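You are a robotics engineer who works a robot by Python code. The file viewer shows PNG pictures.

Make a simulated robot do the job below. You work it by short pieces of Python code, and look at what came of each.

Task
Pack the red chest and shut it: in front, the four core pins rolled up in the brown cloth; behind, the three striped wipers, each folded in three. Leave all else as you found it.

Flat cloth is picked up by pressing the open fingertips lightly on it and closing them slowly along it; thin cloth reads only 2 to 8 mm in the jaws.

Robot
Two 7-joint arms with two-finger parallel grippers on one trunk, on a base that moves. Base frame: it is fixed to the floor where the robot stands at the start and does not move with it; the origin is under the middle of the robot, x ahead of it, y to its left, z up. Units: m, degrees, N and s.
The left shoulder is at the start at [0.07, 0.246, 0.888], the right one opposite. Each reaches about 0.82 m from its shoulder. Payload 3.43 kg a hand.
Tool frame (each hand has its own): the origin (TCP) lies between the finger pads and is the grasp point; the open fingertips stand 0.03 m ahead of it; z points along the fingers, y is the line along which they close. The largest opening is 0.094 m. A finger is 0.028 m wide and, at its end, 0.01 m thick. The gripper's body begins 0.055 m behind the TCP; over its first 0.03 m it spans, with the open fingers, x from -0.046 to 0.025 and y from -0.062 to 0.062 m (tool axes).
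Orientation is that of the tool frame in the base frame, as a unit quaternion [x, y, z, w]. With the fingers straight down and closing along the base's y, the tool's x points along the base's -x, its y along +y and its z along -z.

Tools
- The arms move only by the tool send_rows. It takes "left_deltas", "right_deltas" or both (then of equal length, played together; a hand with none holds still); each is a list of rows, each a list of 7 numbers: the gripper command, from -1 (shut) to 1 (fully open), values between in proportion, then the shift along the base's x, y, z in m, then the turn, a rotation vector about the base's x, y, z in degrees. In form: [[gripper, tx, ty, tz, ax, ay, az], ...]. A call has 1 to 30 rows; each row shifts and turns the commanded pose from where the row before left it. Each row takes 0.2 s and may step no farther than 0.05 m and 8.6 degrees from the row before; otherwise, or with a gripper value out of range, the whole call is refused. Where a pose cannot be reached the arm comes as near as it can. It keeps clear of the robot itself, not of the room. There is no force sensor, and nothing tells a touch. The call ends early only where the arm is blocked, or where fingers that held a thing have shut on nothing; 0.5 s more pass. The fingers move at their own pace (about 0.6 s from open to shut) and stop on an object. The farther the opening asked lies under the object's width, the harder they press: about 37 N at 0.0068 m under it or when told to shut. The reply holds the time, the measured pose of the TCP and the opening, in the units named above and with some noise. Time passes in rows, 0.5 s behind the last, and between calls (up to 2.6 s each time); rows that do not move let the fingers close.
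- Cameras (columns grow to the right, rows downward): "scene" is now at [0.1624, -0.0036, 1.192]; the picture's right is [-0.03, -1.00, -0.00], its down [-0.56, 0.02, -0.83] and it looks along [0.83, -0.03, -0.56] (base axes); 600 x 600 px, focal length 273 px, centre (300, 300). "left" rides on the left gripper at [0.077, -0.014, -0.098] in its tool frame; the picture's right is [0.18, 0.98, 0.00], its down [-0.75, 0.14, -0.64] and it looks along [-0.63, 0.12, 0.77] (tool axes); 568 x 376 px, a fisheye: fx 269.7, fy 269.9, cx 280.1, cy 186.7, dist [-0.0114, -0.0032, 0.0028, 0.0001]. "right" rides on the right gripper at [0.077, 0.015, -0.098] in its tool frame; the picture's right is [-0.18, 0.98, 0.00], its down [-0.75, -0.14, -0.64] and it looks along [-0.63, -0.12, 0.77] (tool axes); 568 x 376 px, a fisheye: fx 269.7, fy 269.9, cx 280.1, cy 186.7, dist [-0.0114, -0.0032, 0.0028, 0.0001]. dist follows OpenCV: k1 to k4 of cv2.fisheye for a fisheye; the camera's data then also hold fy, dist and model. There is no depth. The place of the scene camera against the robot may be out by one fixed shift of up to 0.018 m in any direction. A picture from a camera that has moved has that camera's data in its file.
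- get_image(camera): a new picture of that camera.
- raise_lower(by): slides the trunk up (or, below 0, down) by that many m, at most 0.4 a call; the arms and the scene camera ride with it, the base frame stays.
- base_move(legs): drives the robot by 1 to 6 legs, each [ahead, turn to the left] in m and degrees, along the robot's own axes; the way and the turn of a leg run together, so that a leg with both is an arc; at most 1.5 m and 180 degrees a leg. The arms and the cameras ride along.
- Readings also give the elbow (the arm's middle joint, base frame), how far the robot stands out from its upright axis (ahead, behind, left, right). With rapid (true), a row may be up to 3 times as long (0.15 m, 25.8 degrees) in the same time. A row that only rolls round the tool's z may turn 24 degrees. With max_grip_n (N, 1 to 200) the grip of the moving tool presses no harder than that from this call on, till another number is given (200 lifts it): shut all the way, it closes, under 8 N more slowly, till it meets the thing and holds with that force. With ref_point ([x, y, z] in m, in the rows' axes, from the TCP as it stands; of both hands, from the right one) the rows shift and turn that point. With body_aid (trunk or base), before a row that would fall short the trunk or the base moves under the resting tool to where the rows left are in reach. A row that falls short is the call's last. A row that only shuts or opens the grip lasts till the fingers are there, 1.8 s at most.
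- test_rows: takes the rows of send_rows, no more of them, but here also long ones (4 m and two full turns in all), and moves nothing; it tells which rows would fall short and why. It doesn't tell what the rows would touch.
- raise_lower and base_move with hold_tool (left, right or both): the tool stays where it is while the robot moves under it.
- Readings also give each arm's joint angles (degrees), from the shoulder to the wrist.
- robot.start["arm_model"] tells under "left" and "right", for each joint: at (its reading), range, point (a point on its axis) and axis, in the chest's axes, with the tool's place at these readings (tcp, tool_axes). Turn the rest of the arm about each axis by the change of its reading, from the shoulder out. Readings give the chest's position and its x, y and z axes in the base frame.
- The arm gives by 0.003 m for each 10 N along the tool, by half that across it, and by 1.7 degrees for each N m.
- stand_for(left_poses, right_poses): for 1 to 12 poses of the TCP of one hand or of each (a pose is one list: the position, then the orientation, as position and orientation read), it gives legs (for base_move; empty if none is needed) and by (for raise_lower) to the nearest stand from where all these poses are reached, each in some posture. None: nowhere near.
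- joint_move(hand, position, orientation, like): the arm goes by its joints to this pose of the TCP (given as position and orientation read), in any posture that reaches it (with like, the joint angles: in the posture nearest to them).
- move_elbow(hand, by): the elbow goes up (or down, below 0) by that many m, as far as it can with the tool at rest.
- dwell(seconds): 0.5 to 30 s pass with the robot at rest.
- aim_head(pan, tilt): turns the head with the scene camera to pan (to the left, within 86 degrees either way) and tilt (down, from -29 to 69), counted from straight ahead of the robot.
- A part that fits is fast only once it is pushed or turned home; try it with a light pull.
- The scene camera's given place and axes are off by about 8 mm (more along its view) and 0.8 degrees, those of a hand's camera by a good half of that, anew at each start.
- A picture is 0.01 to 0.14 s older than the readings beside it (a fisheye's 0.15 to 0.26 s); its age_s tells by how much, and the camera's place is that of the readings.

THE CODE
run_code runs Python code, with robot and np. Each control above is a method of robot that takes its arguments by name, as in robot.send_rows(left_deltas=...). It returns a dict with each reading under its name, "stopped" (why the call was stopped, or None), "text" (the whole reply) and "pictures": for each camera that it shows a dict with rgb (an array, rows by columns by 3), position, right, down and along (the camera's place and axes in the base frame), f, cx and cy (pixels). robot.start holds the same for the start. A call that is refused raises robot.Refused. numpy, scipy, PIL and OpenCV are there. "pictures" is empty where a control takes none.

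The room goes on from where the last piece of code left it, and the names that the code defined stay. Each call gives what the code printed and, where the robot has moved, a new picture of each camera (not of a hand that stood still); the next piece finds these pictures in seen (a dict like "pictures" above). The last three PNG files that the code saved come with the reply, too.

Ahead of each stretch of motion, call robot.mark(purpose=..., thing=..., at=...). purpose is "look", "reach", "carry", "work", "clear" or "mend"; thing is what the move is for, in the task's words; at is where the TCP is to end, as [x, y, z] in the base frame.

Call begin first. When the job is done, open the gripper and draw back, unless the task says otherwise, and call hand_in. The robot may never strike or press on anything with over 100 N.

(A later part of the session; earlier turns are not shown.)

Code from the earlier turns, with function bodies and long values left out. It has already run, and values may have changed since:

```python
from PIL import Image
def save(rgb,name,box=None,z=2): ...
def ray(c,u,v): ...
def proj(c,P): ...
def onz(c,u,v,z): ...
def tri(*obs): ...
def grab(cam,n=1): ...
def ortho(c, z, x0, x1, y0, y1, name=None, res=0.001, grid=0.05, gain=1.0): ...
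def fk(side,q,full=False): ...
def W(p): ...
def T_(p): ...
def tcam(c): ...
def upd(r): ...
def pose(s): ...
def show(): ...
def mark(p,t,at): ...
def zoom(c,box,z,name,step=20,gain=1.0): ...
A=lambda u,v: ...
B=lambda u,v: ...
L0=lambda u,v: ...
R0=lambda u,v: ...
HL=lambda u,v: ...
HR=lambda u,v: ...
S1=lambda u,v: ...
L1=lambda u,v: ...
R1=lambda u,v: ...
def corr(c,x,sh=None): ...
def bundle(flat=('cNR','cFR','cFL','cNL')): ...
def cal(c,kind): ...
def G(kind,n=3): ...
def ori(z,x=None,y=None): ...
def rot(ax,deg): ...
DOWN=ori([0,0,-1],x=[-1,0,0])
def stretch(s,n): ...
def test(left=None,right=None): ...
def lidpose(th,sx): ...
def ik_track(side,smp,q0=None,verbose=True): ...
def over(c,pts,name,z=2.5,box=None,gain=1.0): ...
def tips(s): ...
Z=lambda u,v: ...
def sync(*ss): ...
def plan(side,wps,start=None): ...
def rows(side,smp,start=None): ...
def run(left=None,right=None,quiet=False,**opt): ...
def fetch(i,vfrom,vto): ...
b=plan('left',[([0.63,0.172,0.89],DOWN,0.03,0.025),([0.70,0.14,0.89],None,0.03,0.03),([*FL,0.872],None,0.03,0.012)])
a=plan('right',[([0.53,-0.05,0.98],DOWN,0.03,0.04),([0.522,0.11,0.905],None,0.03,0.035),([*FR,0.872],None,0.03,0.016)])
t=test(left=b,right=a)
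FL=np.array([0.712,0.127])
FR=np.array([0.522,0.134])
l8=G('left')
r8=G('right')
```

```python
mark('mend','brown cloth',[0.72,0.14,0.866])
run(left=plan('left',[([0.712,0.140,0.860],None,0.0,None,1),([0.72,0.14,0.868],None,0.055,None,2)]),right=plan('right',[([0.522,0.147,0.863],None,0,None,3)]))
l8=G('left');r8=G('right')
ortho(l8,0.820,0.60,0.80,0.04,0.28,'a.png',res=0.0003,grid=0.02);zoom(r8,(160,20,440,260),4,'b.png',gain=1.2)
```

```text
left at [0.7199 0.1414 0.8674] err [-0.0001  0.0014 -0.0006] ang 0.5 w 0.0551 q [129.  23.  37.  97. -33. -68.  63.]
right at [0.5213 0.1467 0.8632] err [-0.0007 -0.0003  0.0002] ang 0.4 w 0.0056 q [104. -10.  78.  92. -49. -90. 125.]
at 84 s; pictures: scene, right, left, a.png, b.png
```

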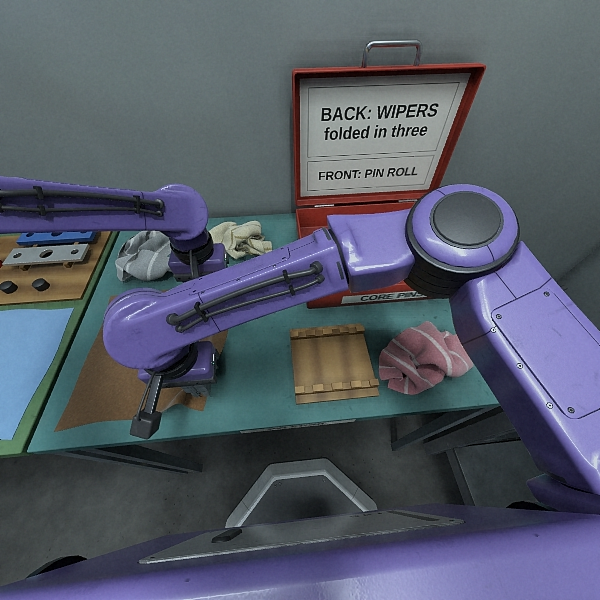

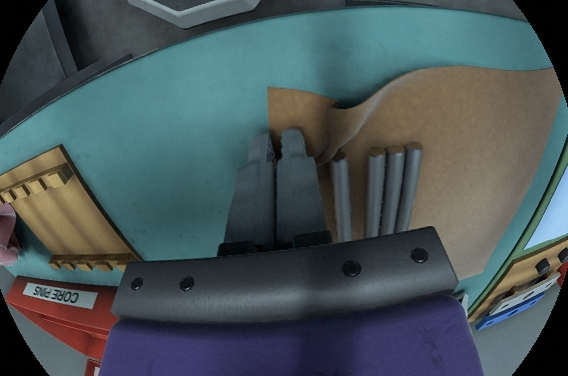

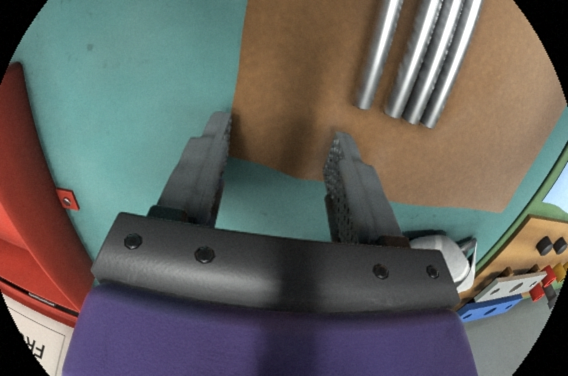

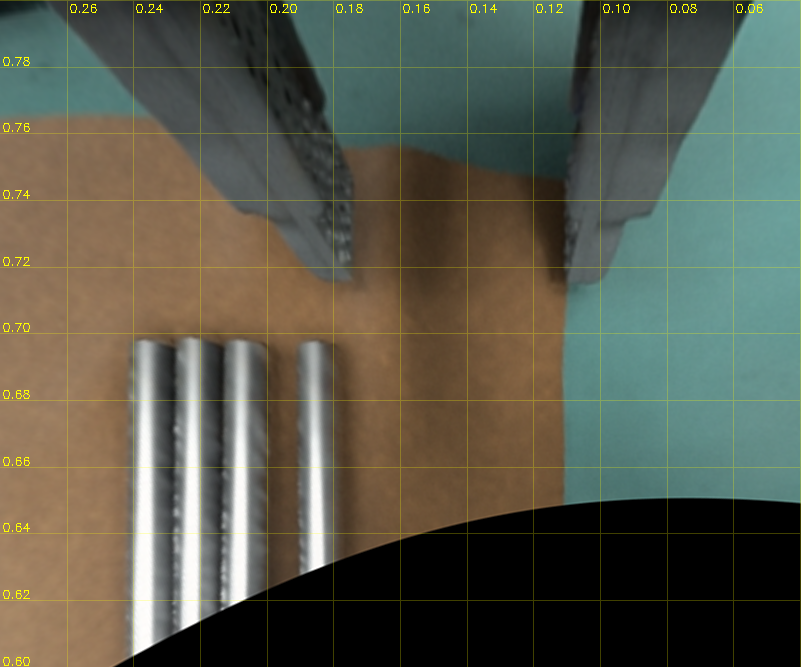

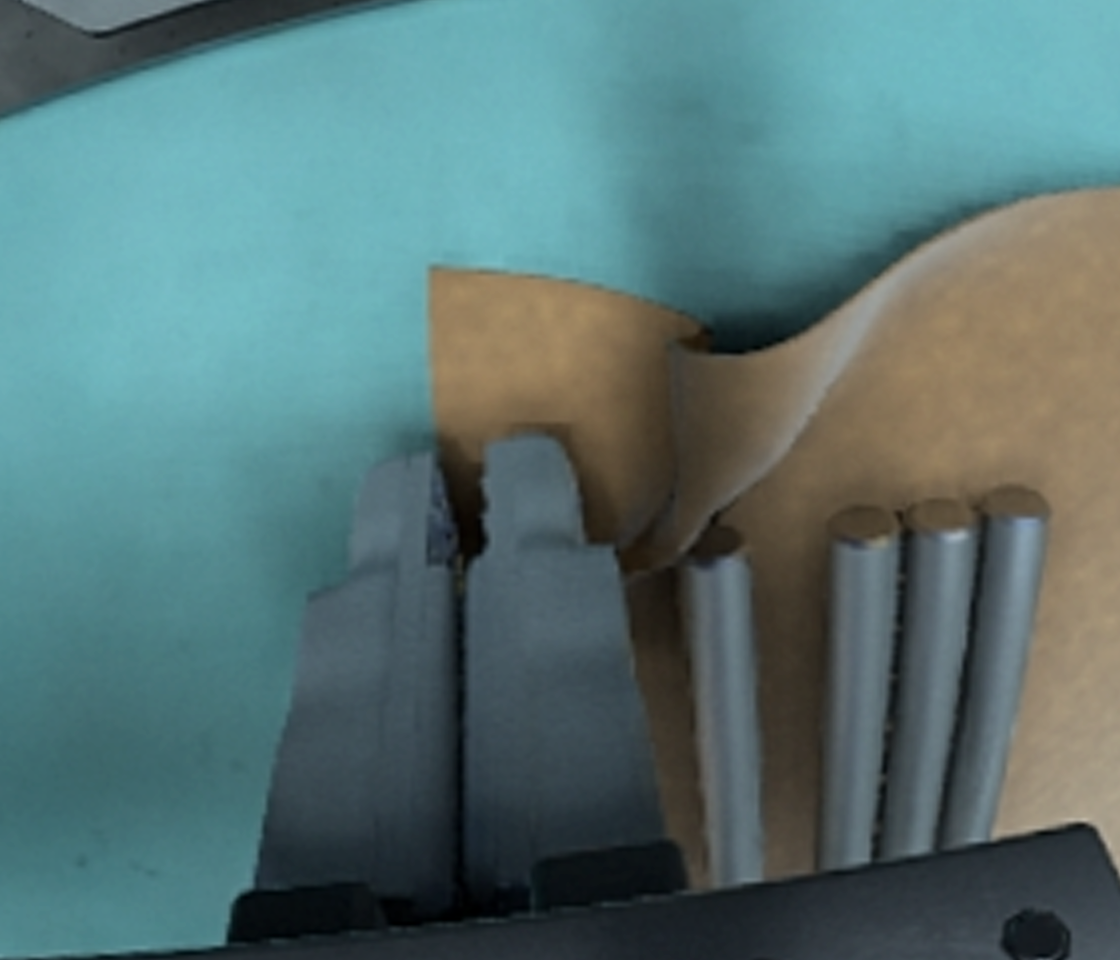

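```python
mark('mend','brown cloth',[0.72,0.163,0.849])
run(left=plan('left',[([0.72,0.142,0.855],None,0.052,0.008),([0.72,0.142,0.849],None,None,0.004),([0.72,0.160,0.849],None,0.016,None,7),([0.72,0.164,0.849],None,0,None,2),(None,None,0,None,1)]),max_grip_n=25)
l8=G('left');r8=G('right')
zoom(l8,(160,0,440,240),4,'a.png',gain=1.2)
```

```text
left at [0.7204 0.1653 0.8512] err [0.0004 0.0013 0.0022] ang 0.3 w 0.0022 q [128.  26.  35.  97. -36. -66.  61.]
at 88 s; pictures: scene, left, a.png
```

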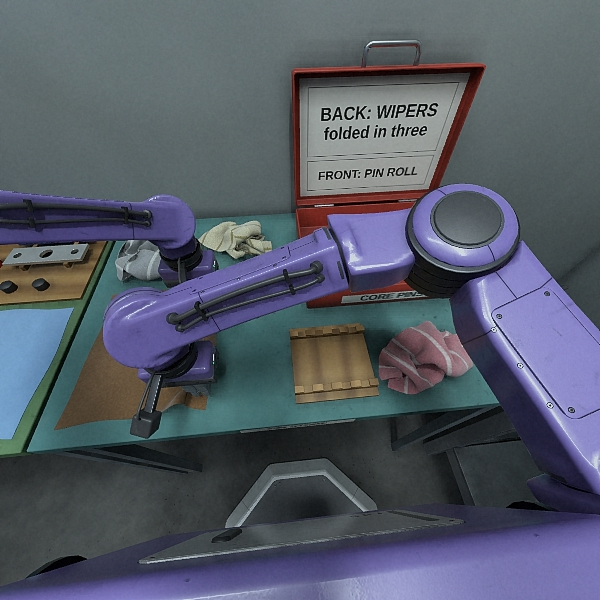

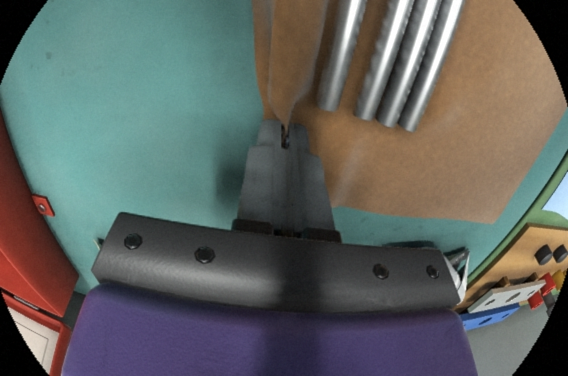

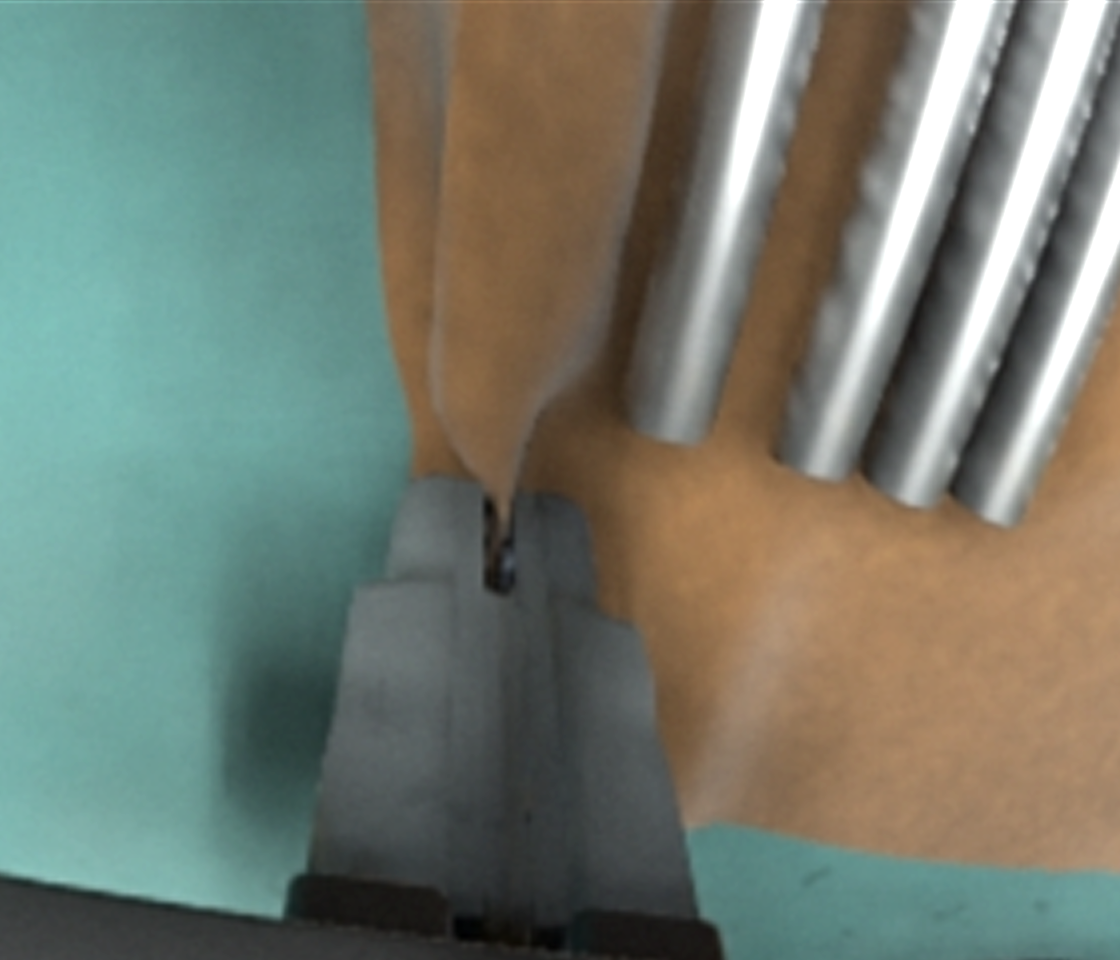

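```python
def tp(tip,Q,d=0.03): return np.array(tip,float)-Q[:,2]*d
def lean(phi): return rot('u',-phi)@DOWN
def TW(tip,Q,w,sp=None,n=1,d=0.03): return (tp(tip,Q,d),Q,w,sp,n)
b=plan('left',[TW([0.72,0.167,0.832],lean(3),0,None,2),TW([0.72,0.174,0.843],lean(12),0,None,2),TW([0.72,0.184,0.848],lean(22),0,None,2),TW([0.72,0.196,0.848],lean(33),0,None,2),TW([0.72,0.208,0.843],lean(45),0,None,3)])
a=plan('right',[TW([0.522,0.150,0.856],DOWN,0,None,2),TW([0.522,0.168,0.874],DOWN,0,None,2),TW([0.522,0.195,0.876],DOWN,0,None,2),TW([0.522,0.225,0.864],DOWN,0,None,2),TW([0.522,0.250,0.843],DOWN,0,None,3)])
t=test(left=b,right=a)
if 'every row' in t['text']:
    mark('work','brown cloth',a[-1][0]);run(left=b,right=a)
l8=G('left');r8=G('right')
save(l8['rgb'],'a.png',None,2.5);save(r8['rgb'],'b.png',None,2.5)
```

```text
right hand would fall short: row 8, 9, 10, 11 (row 8: the arm would meet the robot's body; short by 0.014 m and 0.0 degrees; no clear posture reaches the last pose from here; it does with the tool turned by [9.0, 12.0, 0.0] degrees about the base axes; with body_aid the robot looks for a place from which the rows are in reach)
at 88 s; pictures: scene, a.png, b.png
```

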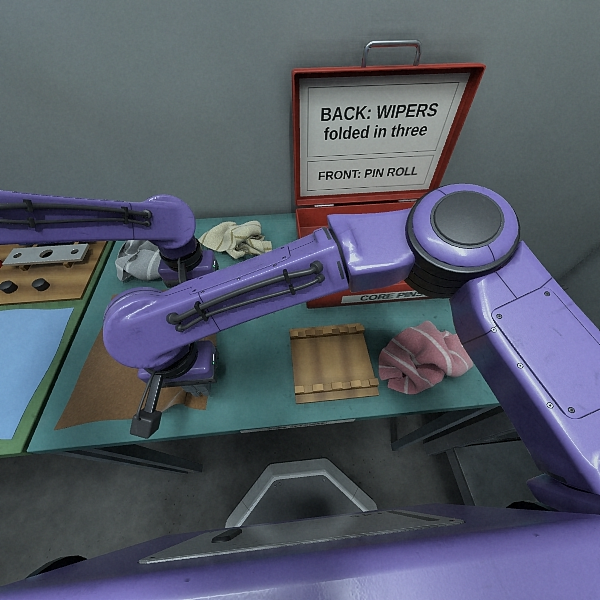

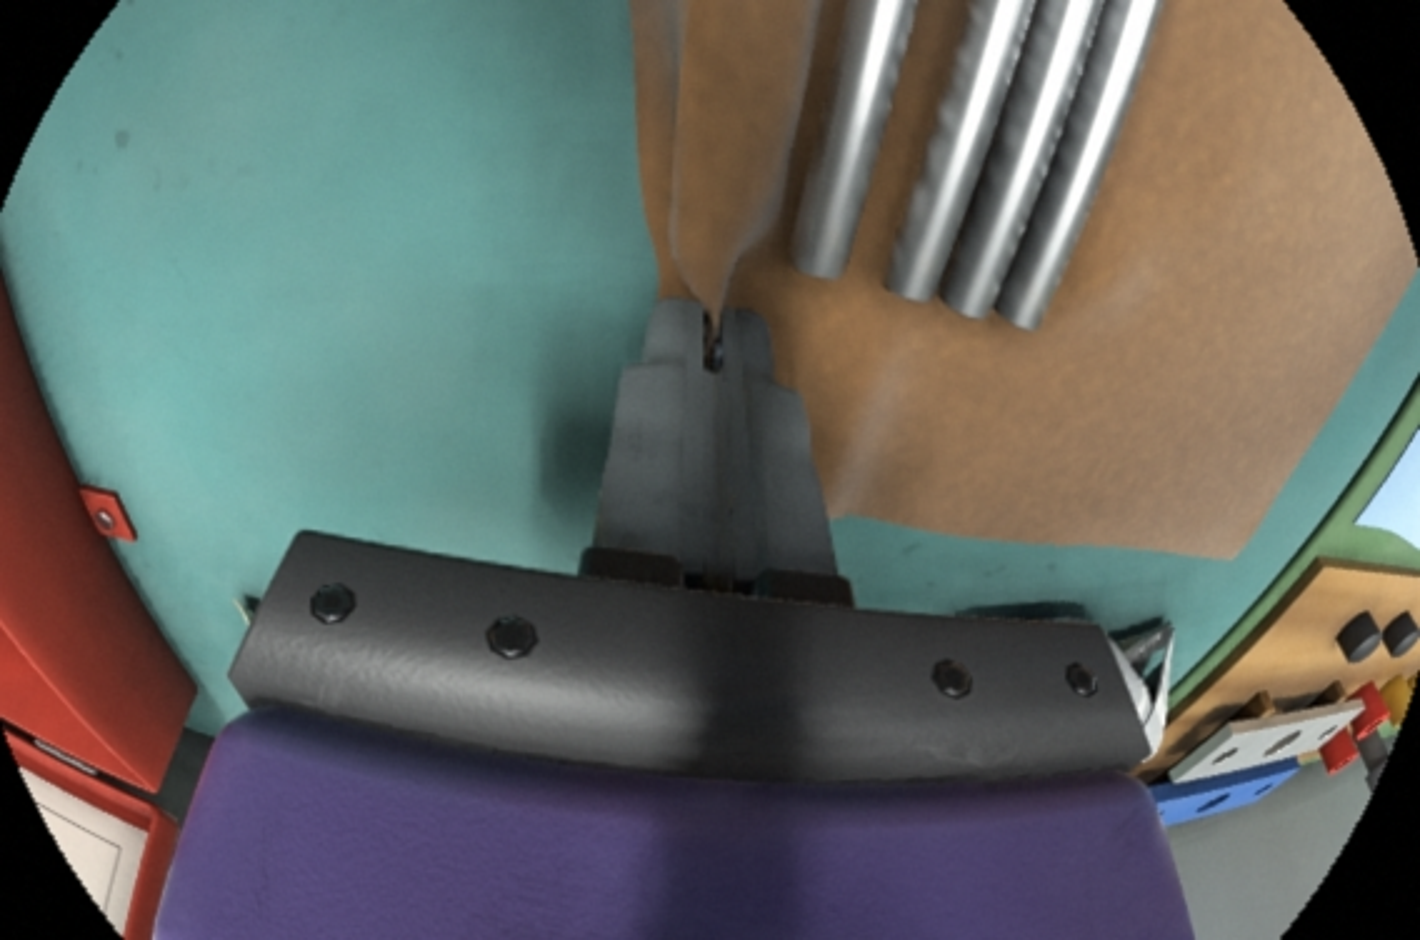

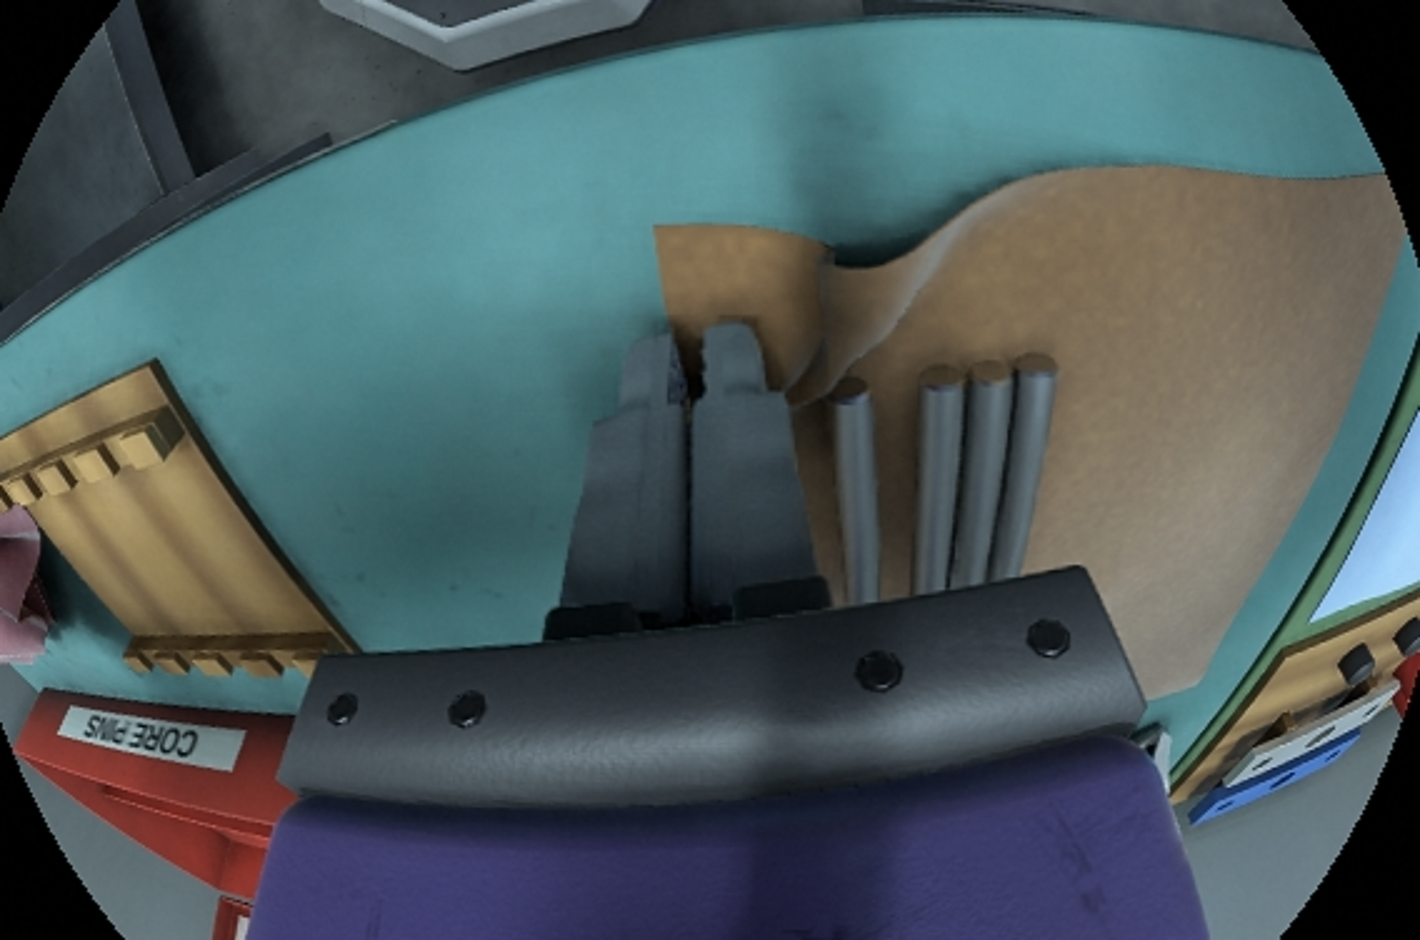

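```python
a=plan('right',[TW([0.522,0.150,0.856],lean(-3),0,None,2),TW([0.522,0.168,0.874],lean(-8),0,None,2),TW([0.522,0.195,0.876],lean(-14),0,None,2),TW([0.522,0.225,0.864],lean(-20),0,None,2),TW([0.522,0.250,0.846],lean(-25),0,None,3)])
t=test(left=b,right=a)
if 'every row' in t['text']:
    mark('work','brown cloth',a[-1][0]);run(left=b,right=a)
    l8=G('left');r8=G('right')
    save(l8['rgb'],'a.png',None,2.5);save(r8['rgb'],'b.png',None,2.5)
```

```text
every row is in reach
left at [0.7205 0.2313 0.863 ] err [ 0.0005  0.0021 -0.0012] ang 0.5 w 0.0022 q [113.  61.  49.  92. -11. -68.  20.]
right at [0.5215 0.2369 0.8735] err [-0.0005 -0.0004  0.0003] ang 0.4 w 0.0056 q [ 95. -11.  83.  89. -71. -68. 120.]
at 92 s; pictures: scene, right, left, a.png, b.png
```

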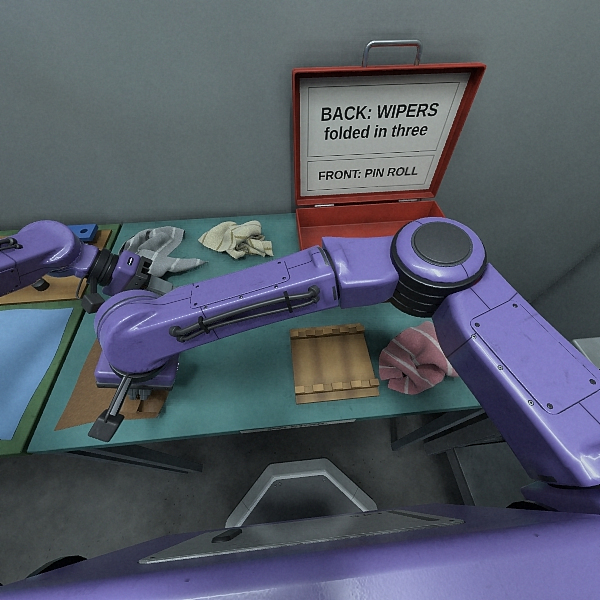

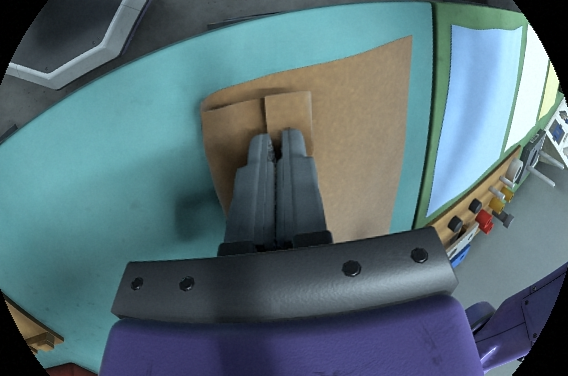

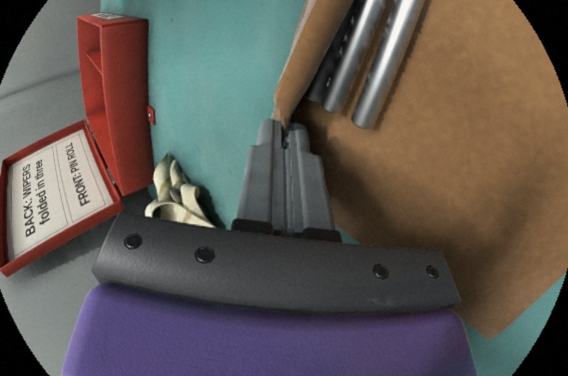

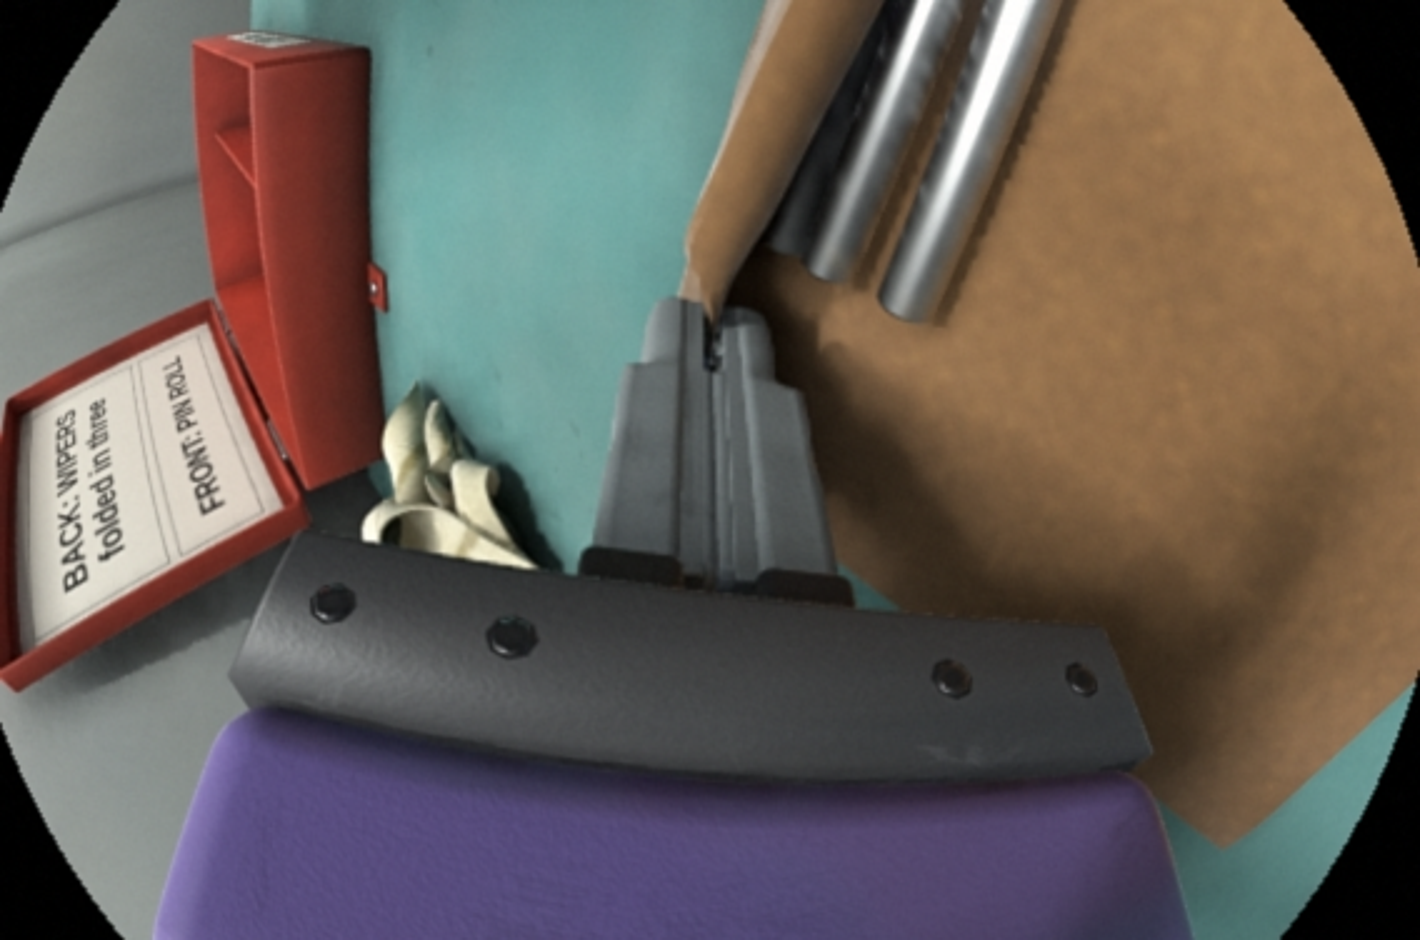

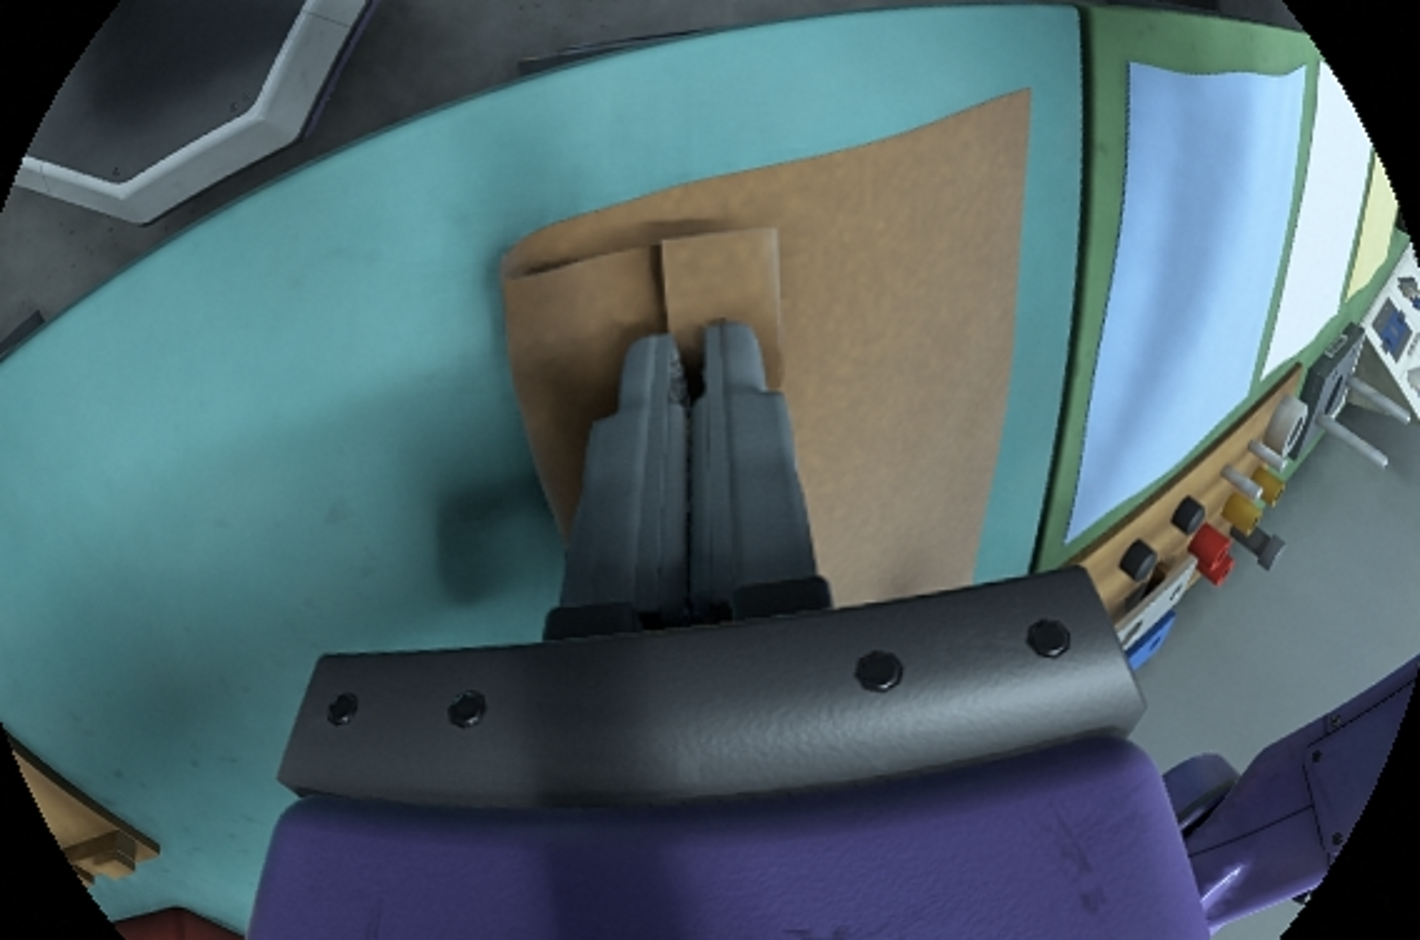

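```python
print([onz(l8,u/2.5,v/2.5,0.827) for u,v in[(908,300),(828,265),(790,235),(1020,0),(930,0)]])
print('right view',[onz(r8,u/2.5,v/2.5,z) for u,v,z in[(503,265,0.826),(778,228,0.838),(662,240,0.846),(1030,88,0.819),(560,530,0.83)]])
ortho(l8,0.827,0.58,0.80,0.14,0.40,'a.png',res=0.0003,grid=0.02)
ortho(r8,0.83,0.44,0.66,0.14,0.40,'b.png',res=0.0003,grid=0.02)
```

```text
[array([0.6929, 0.2447, 0.827 ]), array([0.6945, 0.2254, 0.827 ]), array([0.6922, 0.2144, 0.827 ]), array([0.6314, 0.2476, 0.827 ]), array([0.6363, 0.2311, 0.827 ])]
right view [array([0.4887, 0.2175, 0.826 ]), array([0.4983, 0.2784, 0.838 ]), array([0.4893, 0.2477, 0.846 ]), array([0.4812, 0.3923, 0.819 ]), array([0.5602, 0.2063, 0.83  ])]
at 92 s; pictures: a.png, b.png
```

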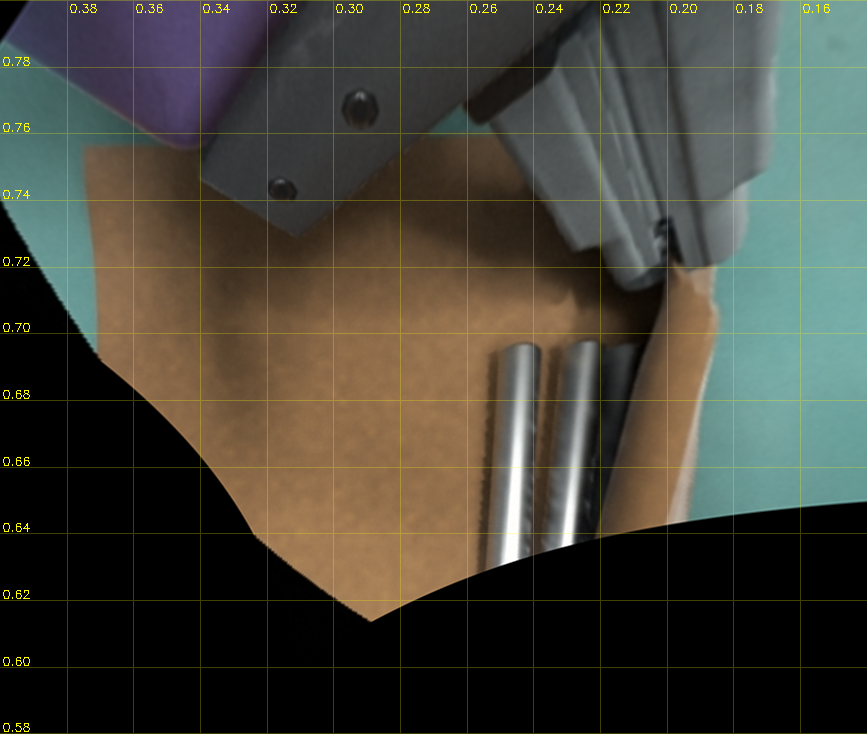

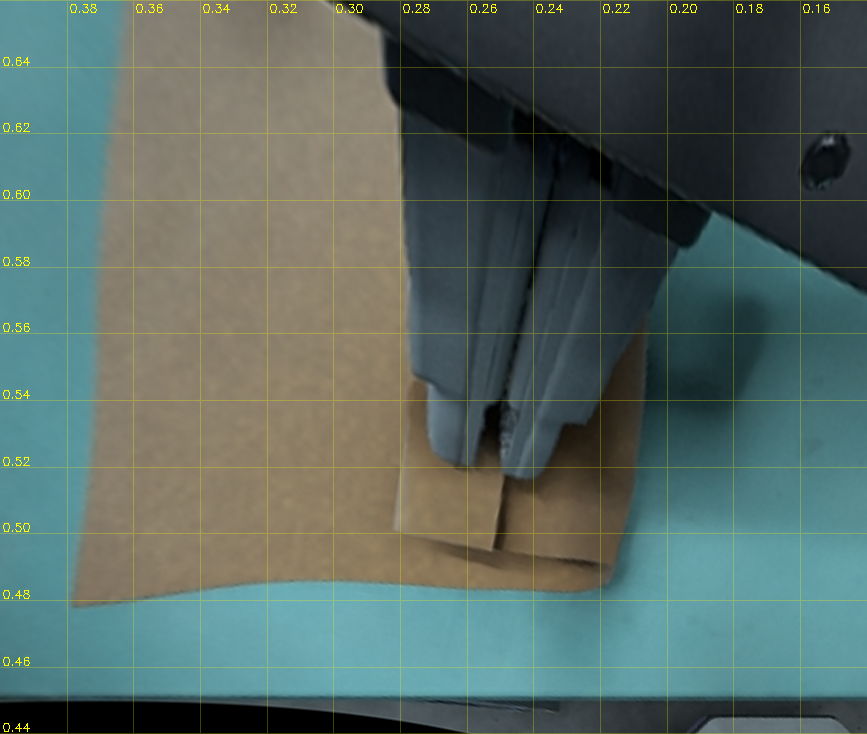

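```python
mark('work','brown cloth',tp([0.72,0.228,0.845],lean(45)))
run(left=plan('left',[TW([0.72,0.228,0.845],lean(45),0,0.007)]),quiet=True)
mark('clear','brown cloth',[0.56,-0.12,1.02])
b=plan('left',[TW([0.72,0.228,0.847],lean(45),0.022,None,2),TW([0.72,0.262,0.872],lean(45),0.03,0.012),TW([0.70,0.285,0.91],lean(35),0.05,0.02)])
a=plan('right',[TW([0.522,0.250,0.846],lean(-25),0.016,None,2),TW([0.522,0.238,0.875],lean(-25),0.02,0.012),TW([0.53,0.15,0.93],lean(-20),0.03,0.035),([0.58,-0.12,1.02],lean(-10),0.04,0.042)])
t=test(left=b,right=a)
if 'every row' in t['text']:
    run(left=b,right=a)
    l9=G('left');r9=G('right');s9=G('scene')
    save(l9['rgb'],'a.png',None,2.5);zoom(s9,(40,240,300,460),4,'b.png',gain=1.3)
```

```text
every row is in reach
left at [0.701  0.3042 0.9332] err [ 0.001   0.002  -0.0014] ang 0.5 w 0.0502 q [129.  69.  45.  94. -17. -86.  36.]
right at [ 0.5791 -0.1206  1.0204] err [-0.0009 -0.0006  0.0004] ang 0.4 w 0.0384 q [ 113.   50.   91.  122.  -30. -107.  108.]
at 97 s; pictures: scene, right, left, a.png, b.png
```

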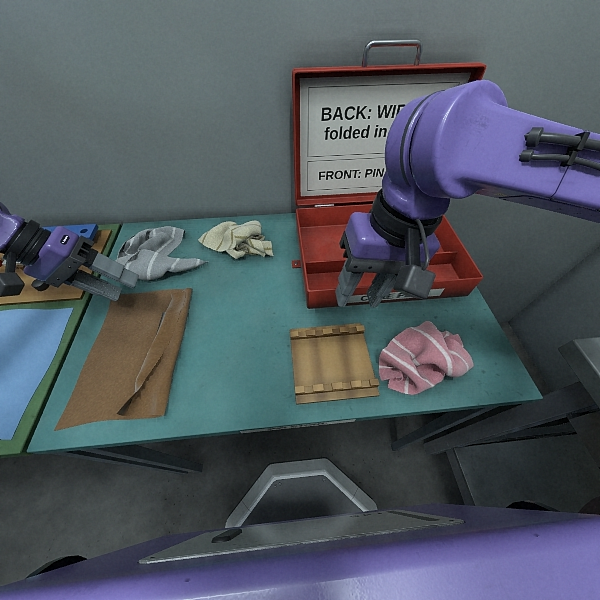

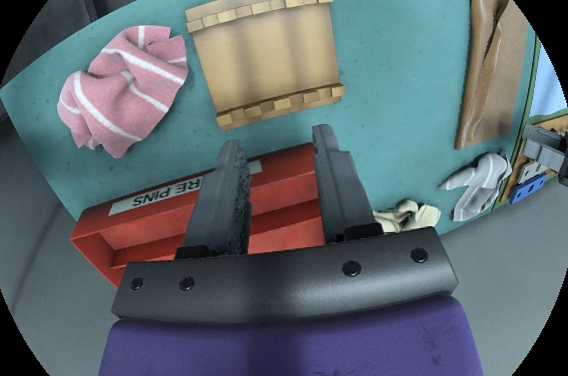

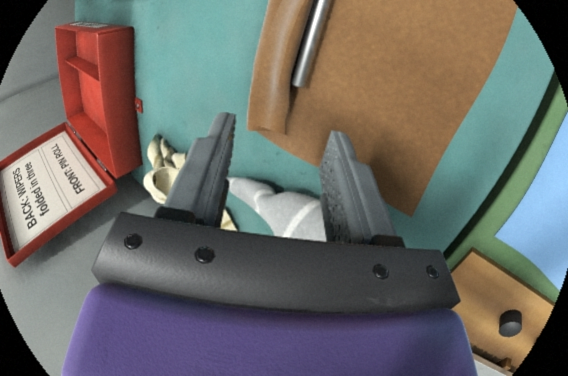

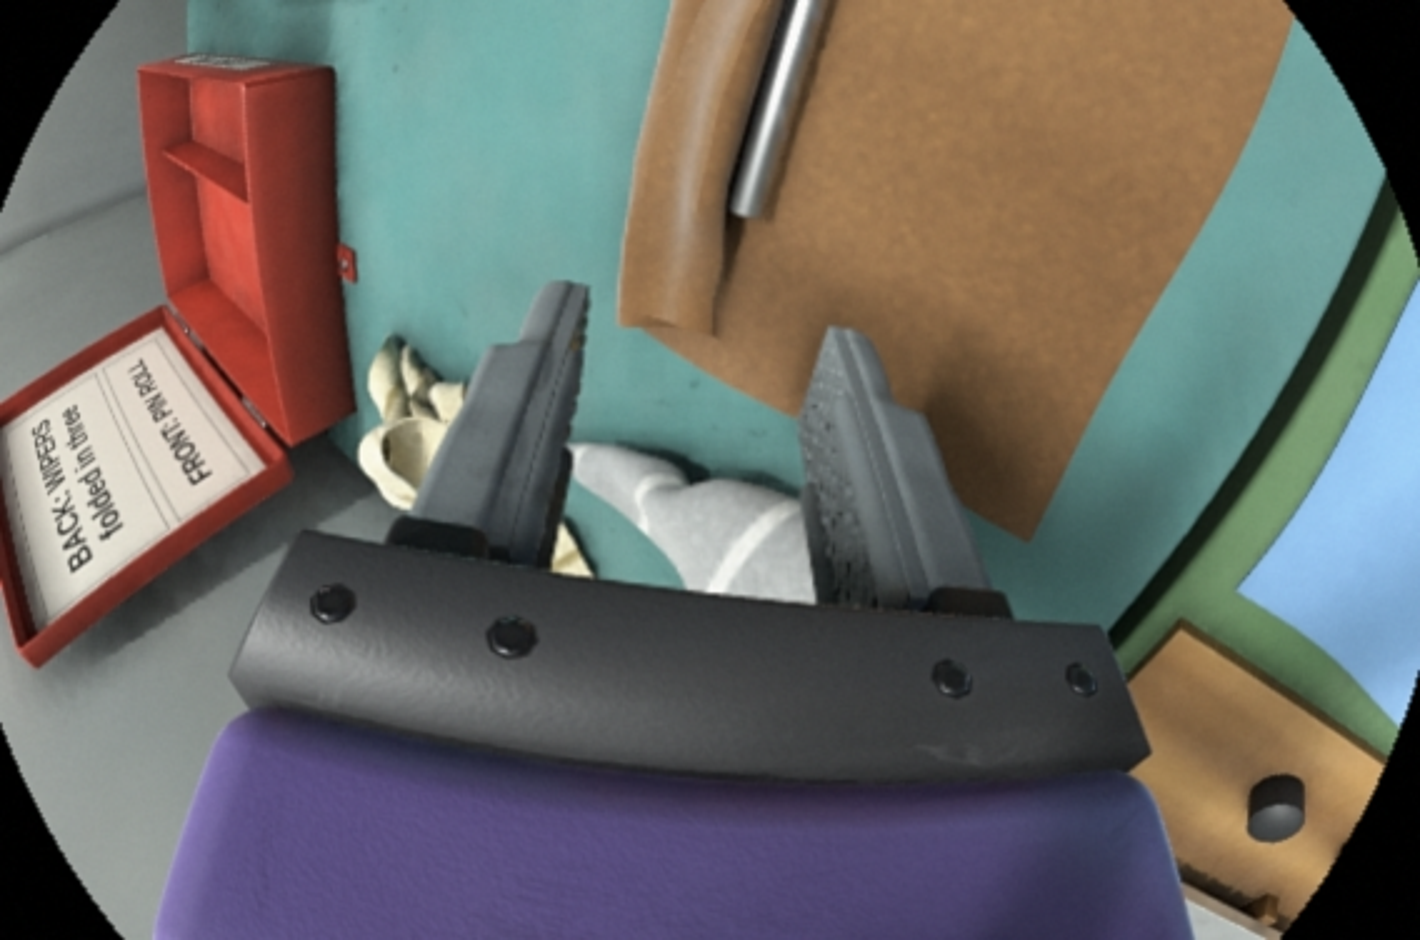

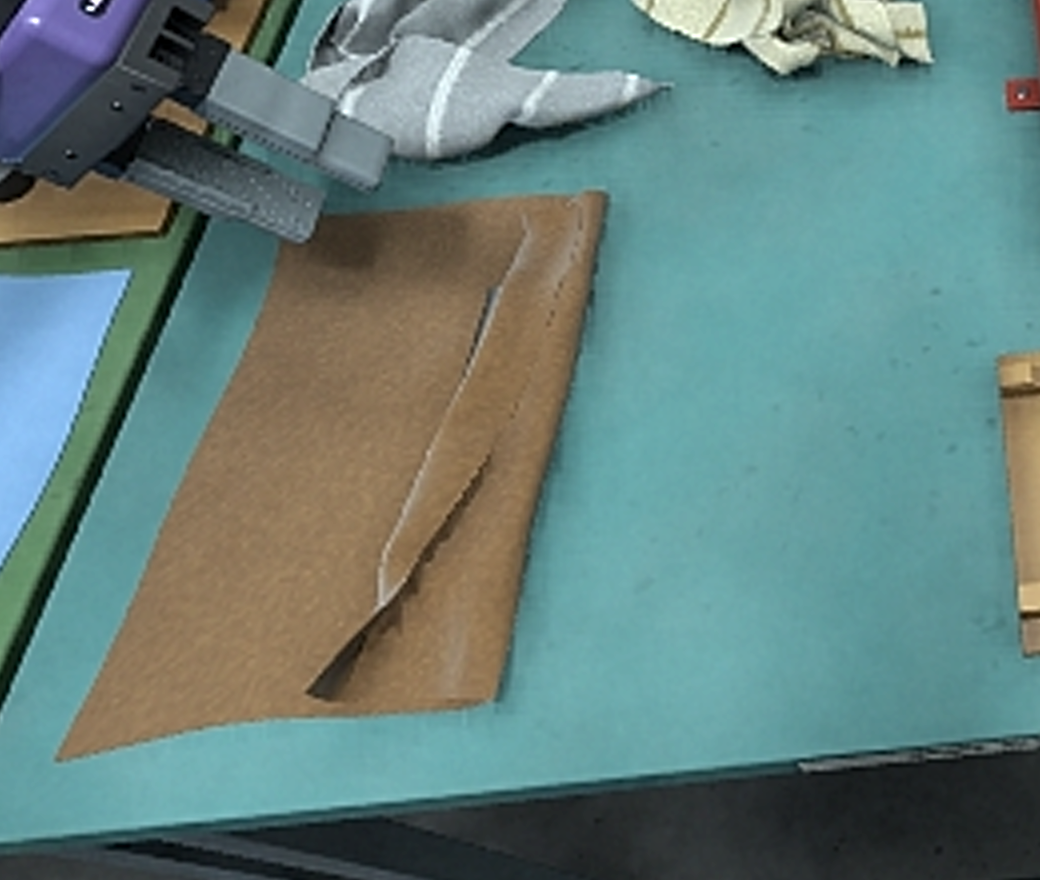

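```python
ims=[ortho(c,0.838,0.46,0.78,0.16,0.34,None,res=0.00035,grid=0.02,gain=g) for c,g in((l9,1.1),(s9,1.5),(r9,1.2))]
Image.fromarray(np.hstack(ims)).save('a.png')
zoom(l9,(220,0,350,150),7,'b.png',gain=1.2)
```

```text
at 97 s; pictures: a.png, b.png
```

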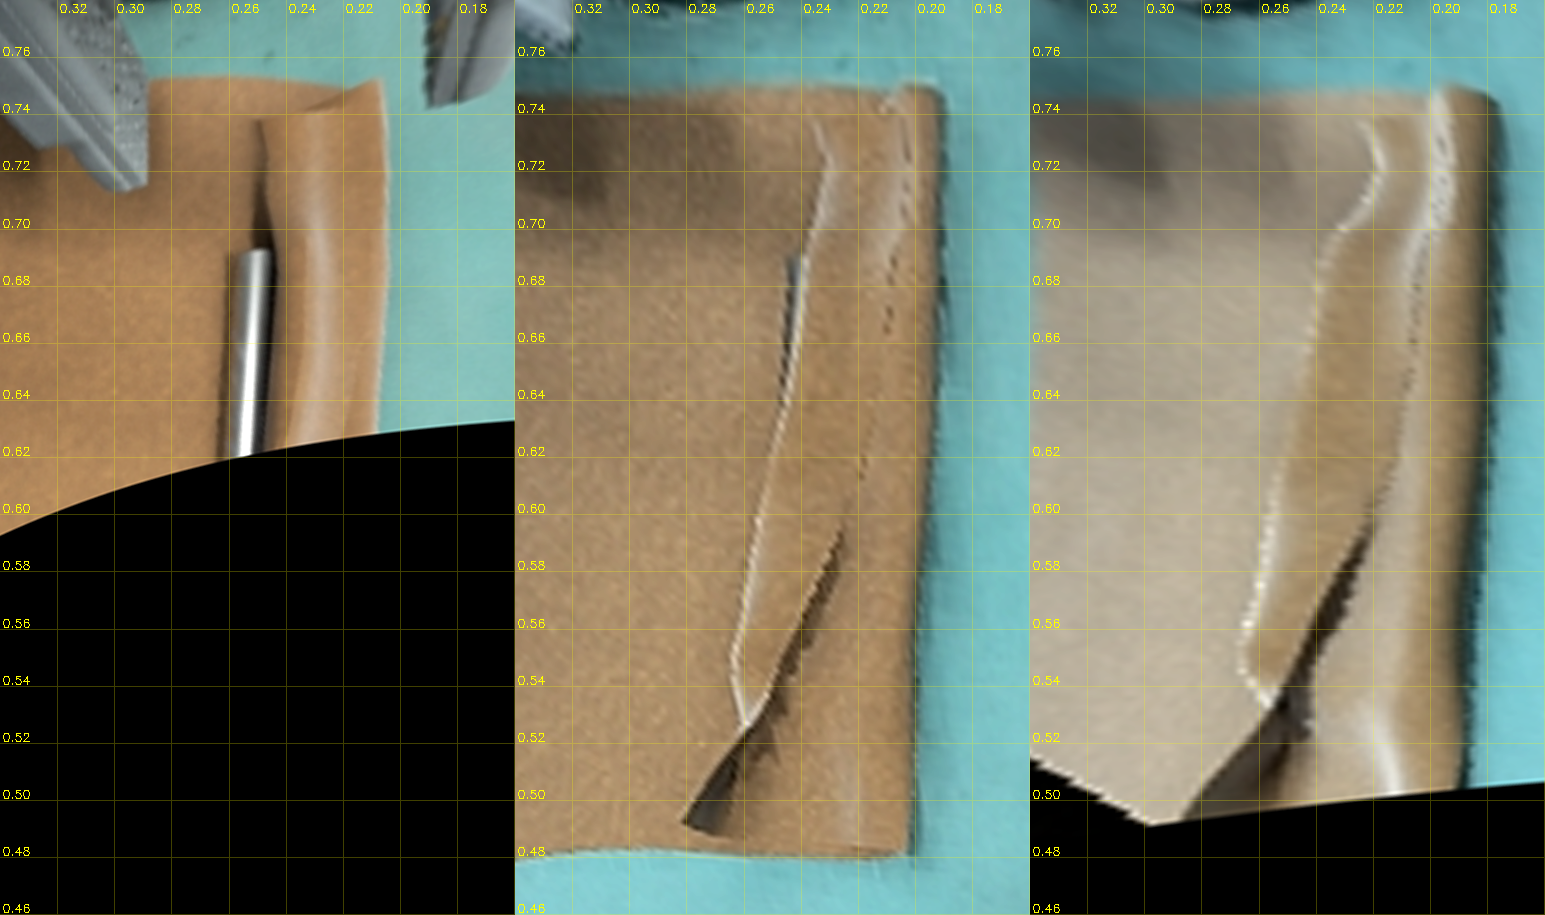

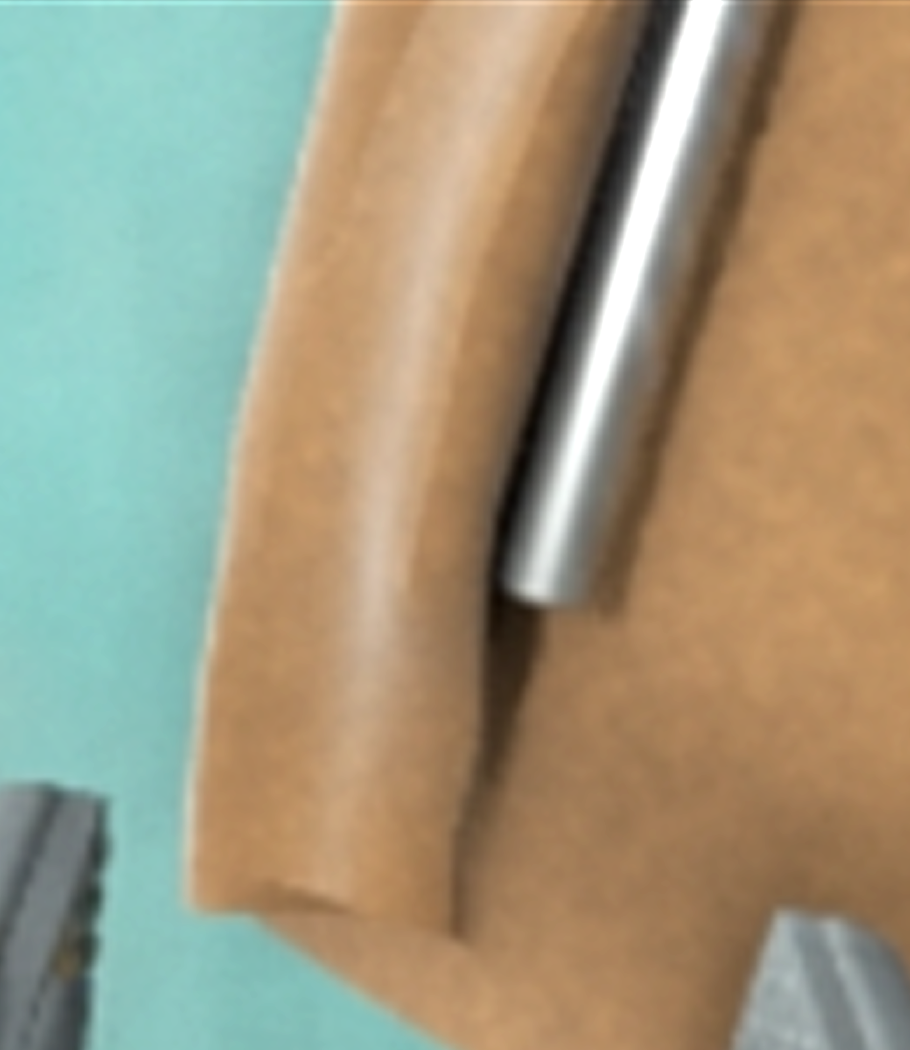

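```python
mark('mend','brown cloth',tp([0.725,0.262,0.836],DOWN))
b=plan('left',[TW([0.60,0.225,0.90],lean(10),0.0,0.03),TW([0.548,0.212,0.868],DOWN,0,0.025),TW([0.545,0.214,0.842],DOWN,0,0.013),TW([0.565,0.262,0.842],DOWN,0,0.012),TW([0.62,0.266,0.841],DOWN,0,0.012),TW([0.69,0.262,0.840],DOWN,0,0.012),TW([0.725,0.262,0.836],DOWN,0,0.012),TW([0.72,0.268,0.86],DOWN,0,0.015),TW([0.64,0.25,0.90],DOWN,0.07,0.03)])
t=test(left=b)
if 'every row' in t['text']:
    run(left=b)
    l9=G('left');r9=G('right');s9=G('scene')
    ims=[ortho(c,0.830,0.46,0.78,0.16,0.34,None,res=0.00035,grid=0.02,gain=g) for c,g in((l9,1.1),(s9,1.5),(r9,1.2))]
    Image.fromarray(np.hstack(ims)).save('a.png')
```

```text
every row is in reach
left at [0.6406 0.2513 0.9287] err [ 0.0006  0.0013 -0.0013] ang 0.1 w 0.0706 q [142.  58.  40. 118. -42. -91.  73.]
at 106 s; pictures: scene, left, a.png
```

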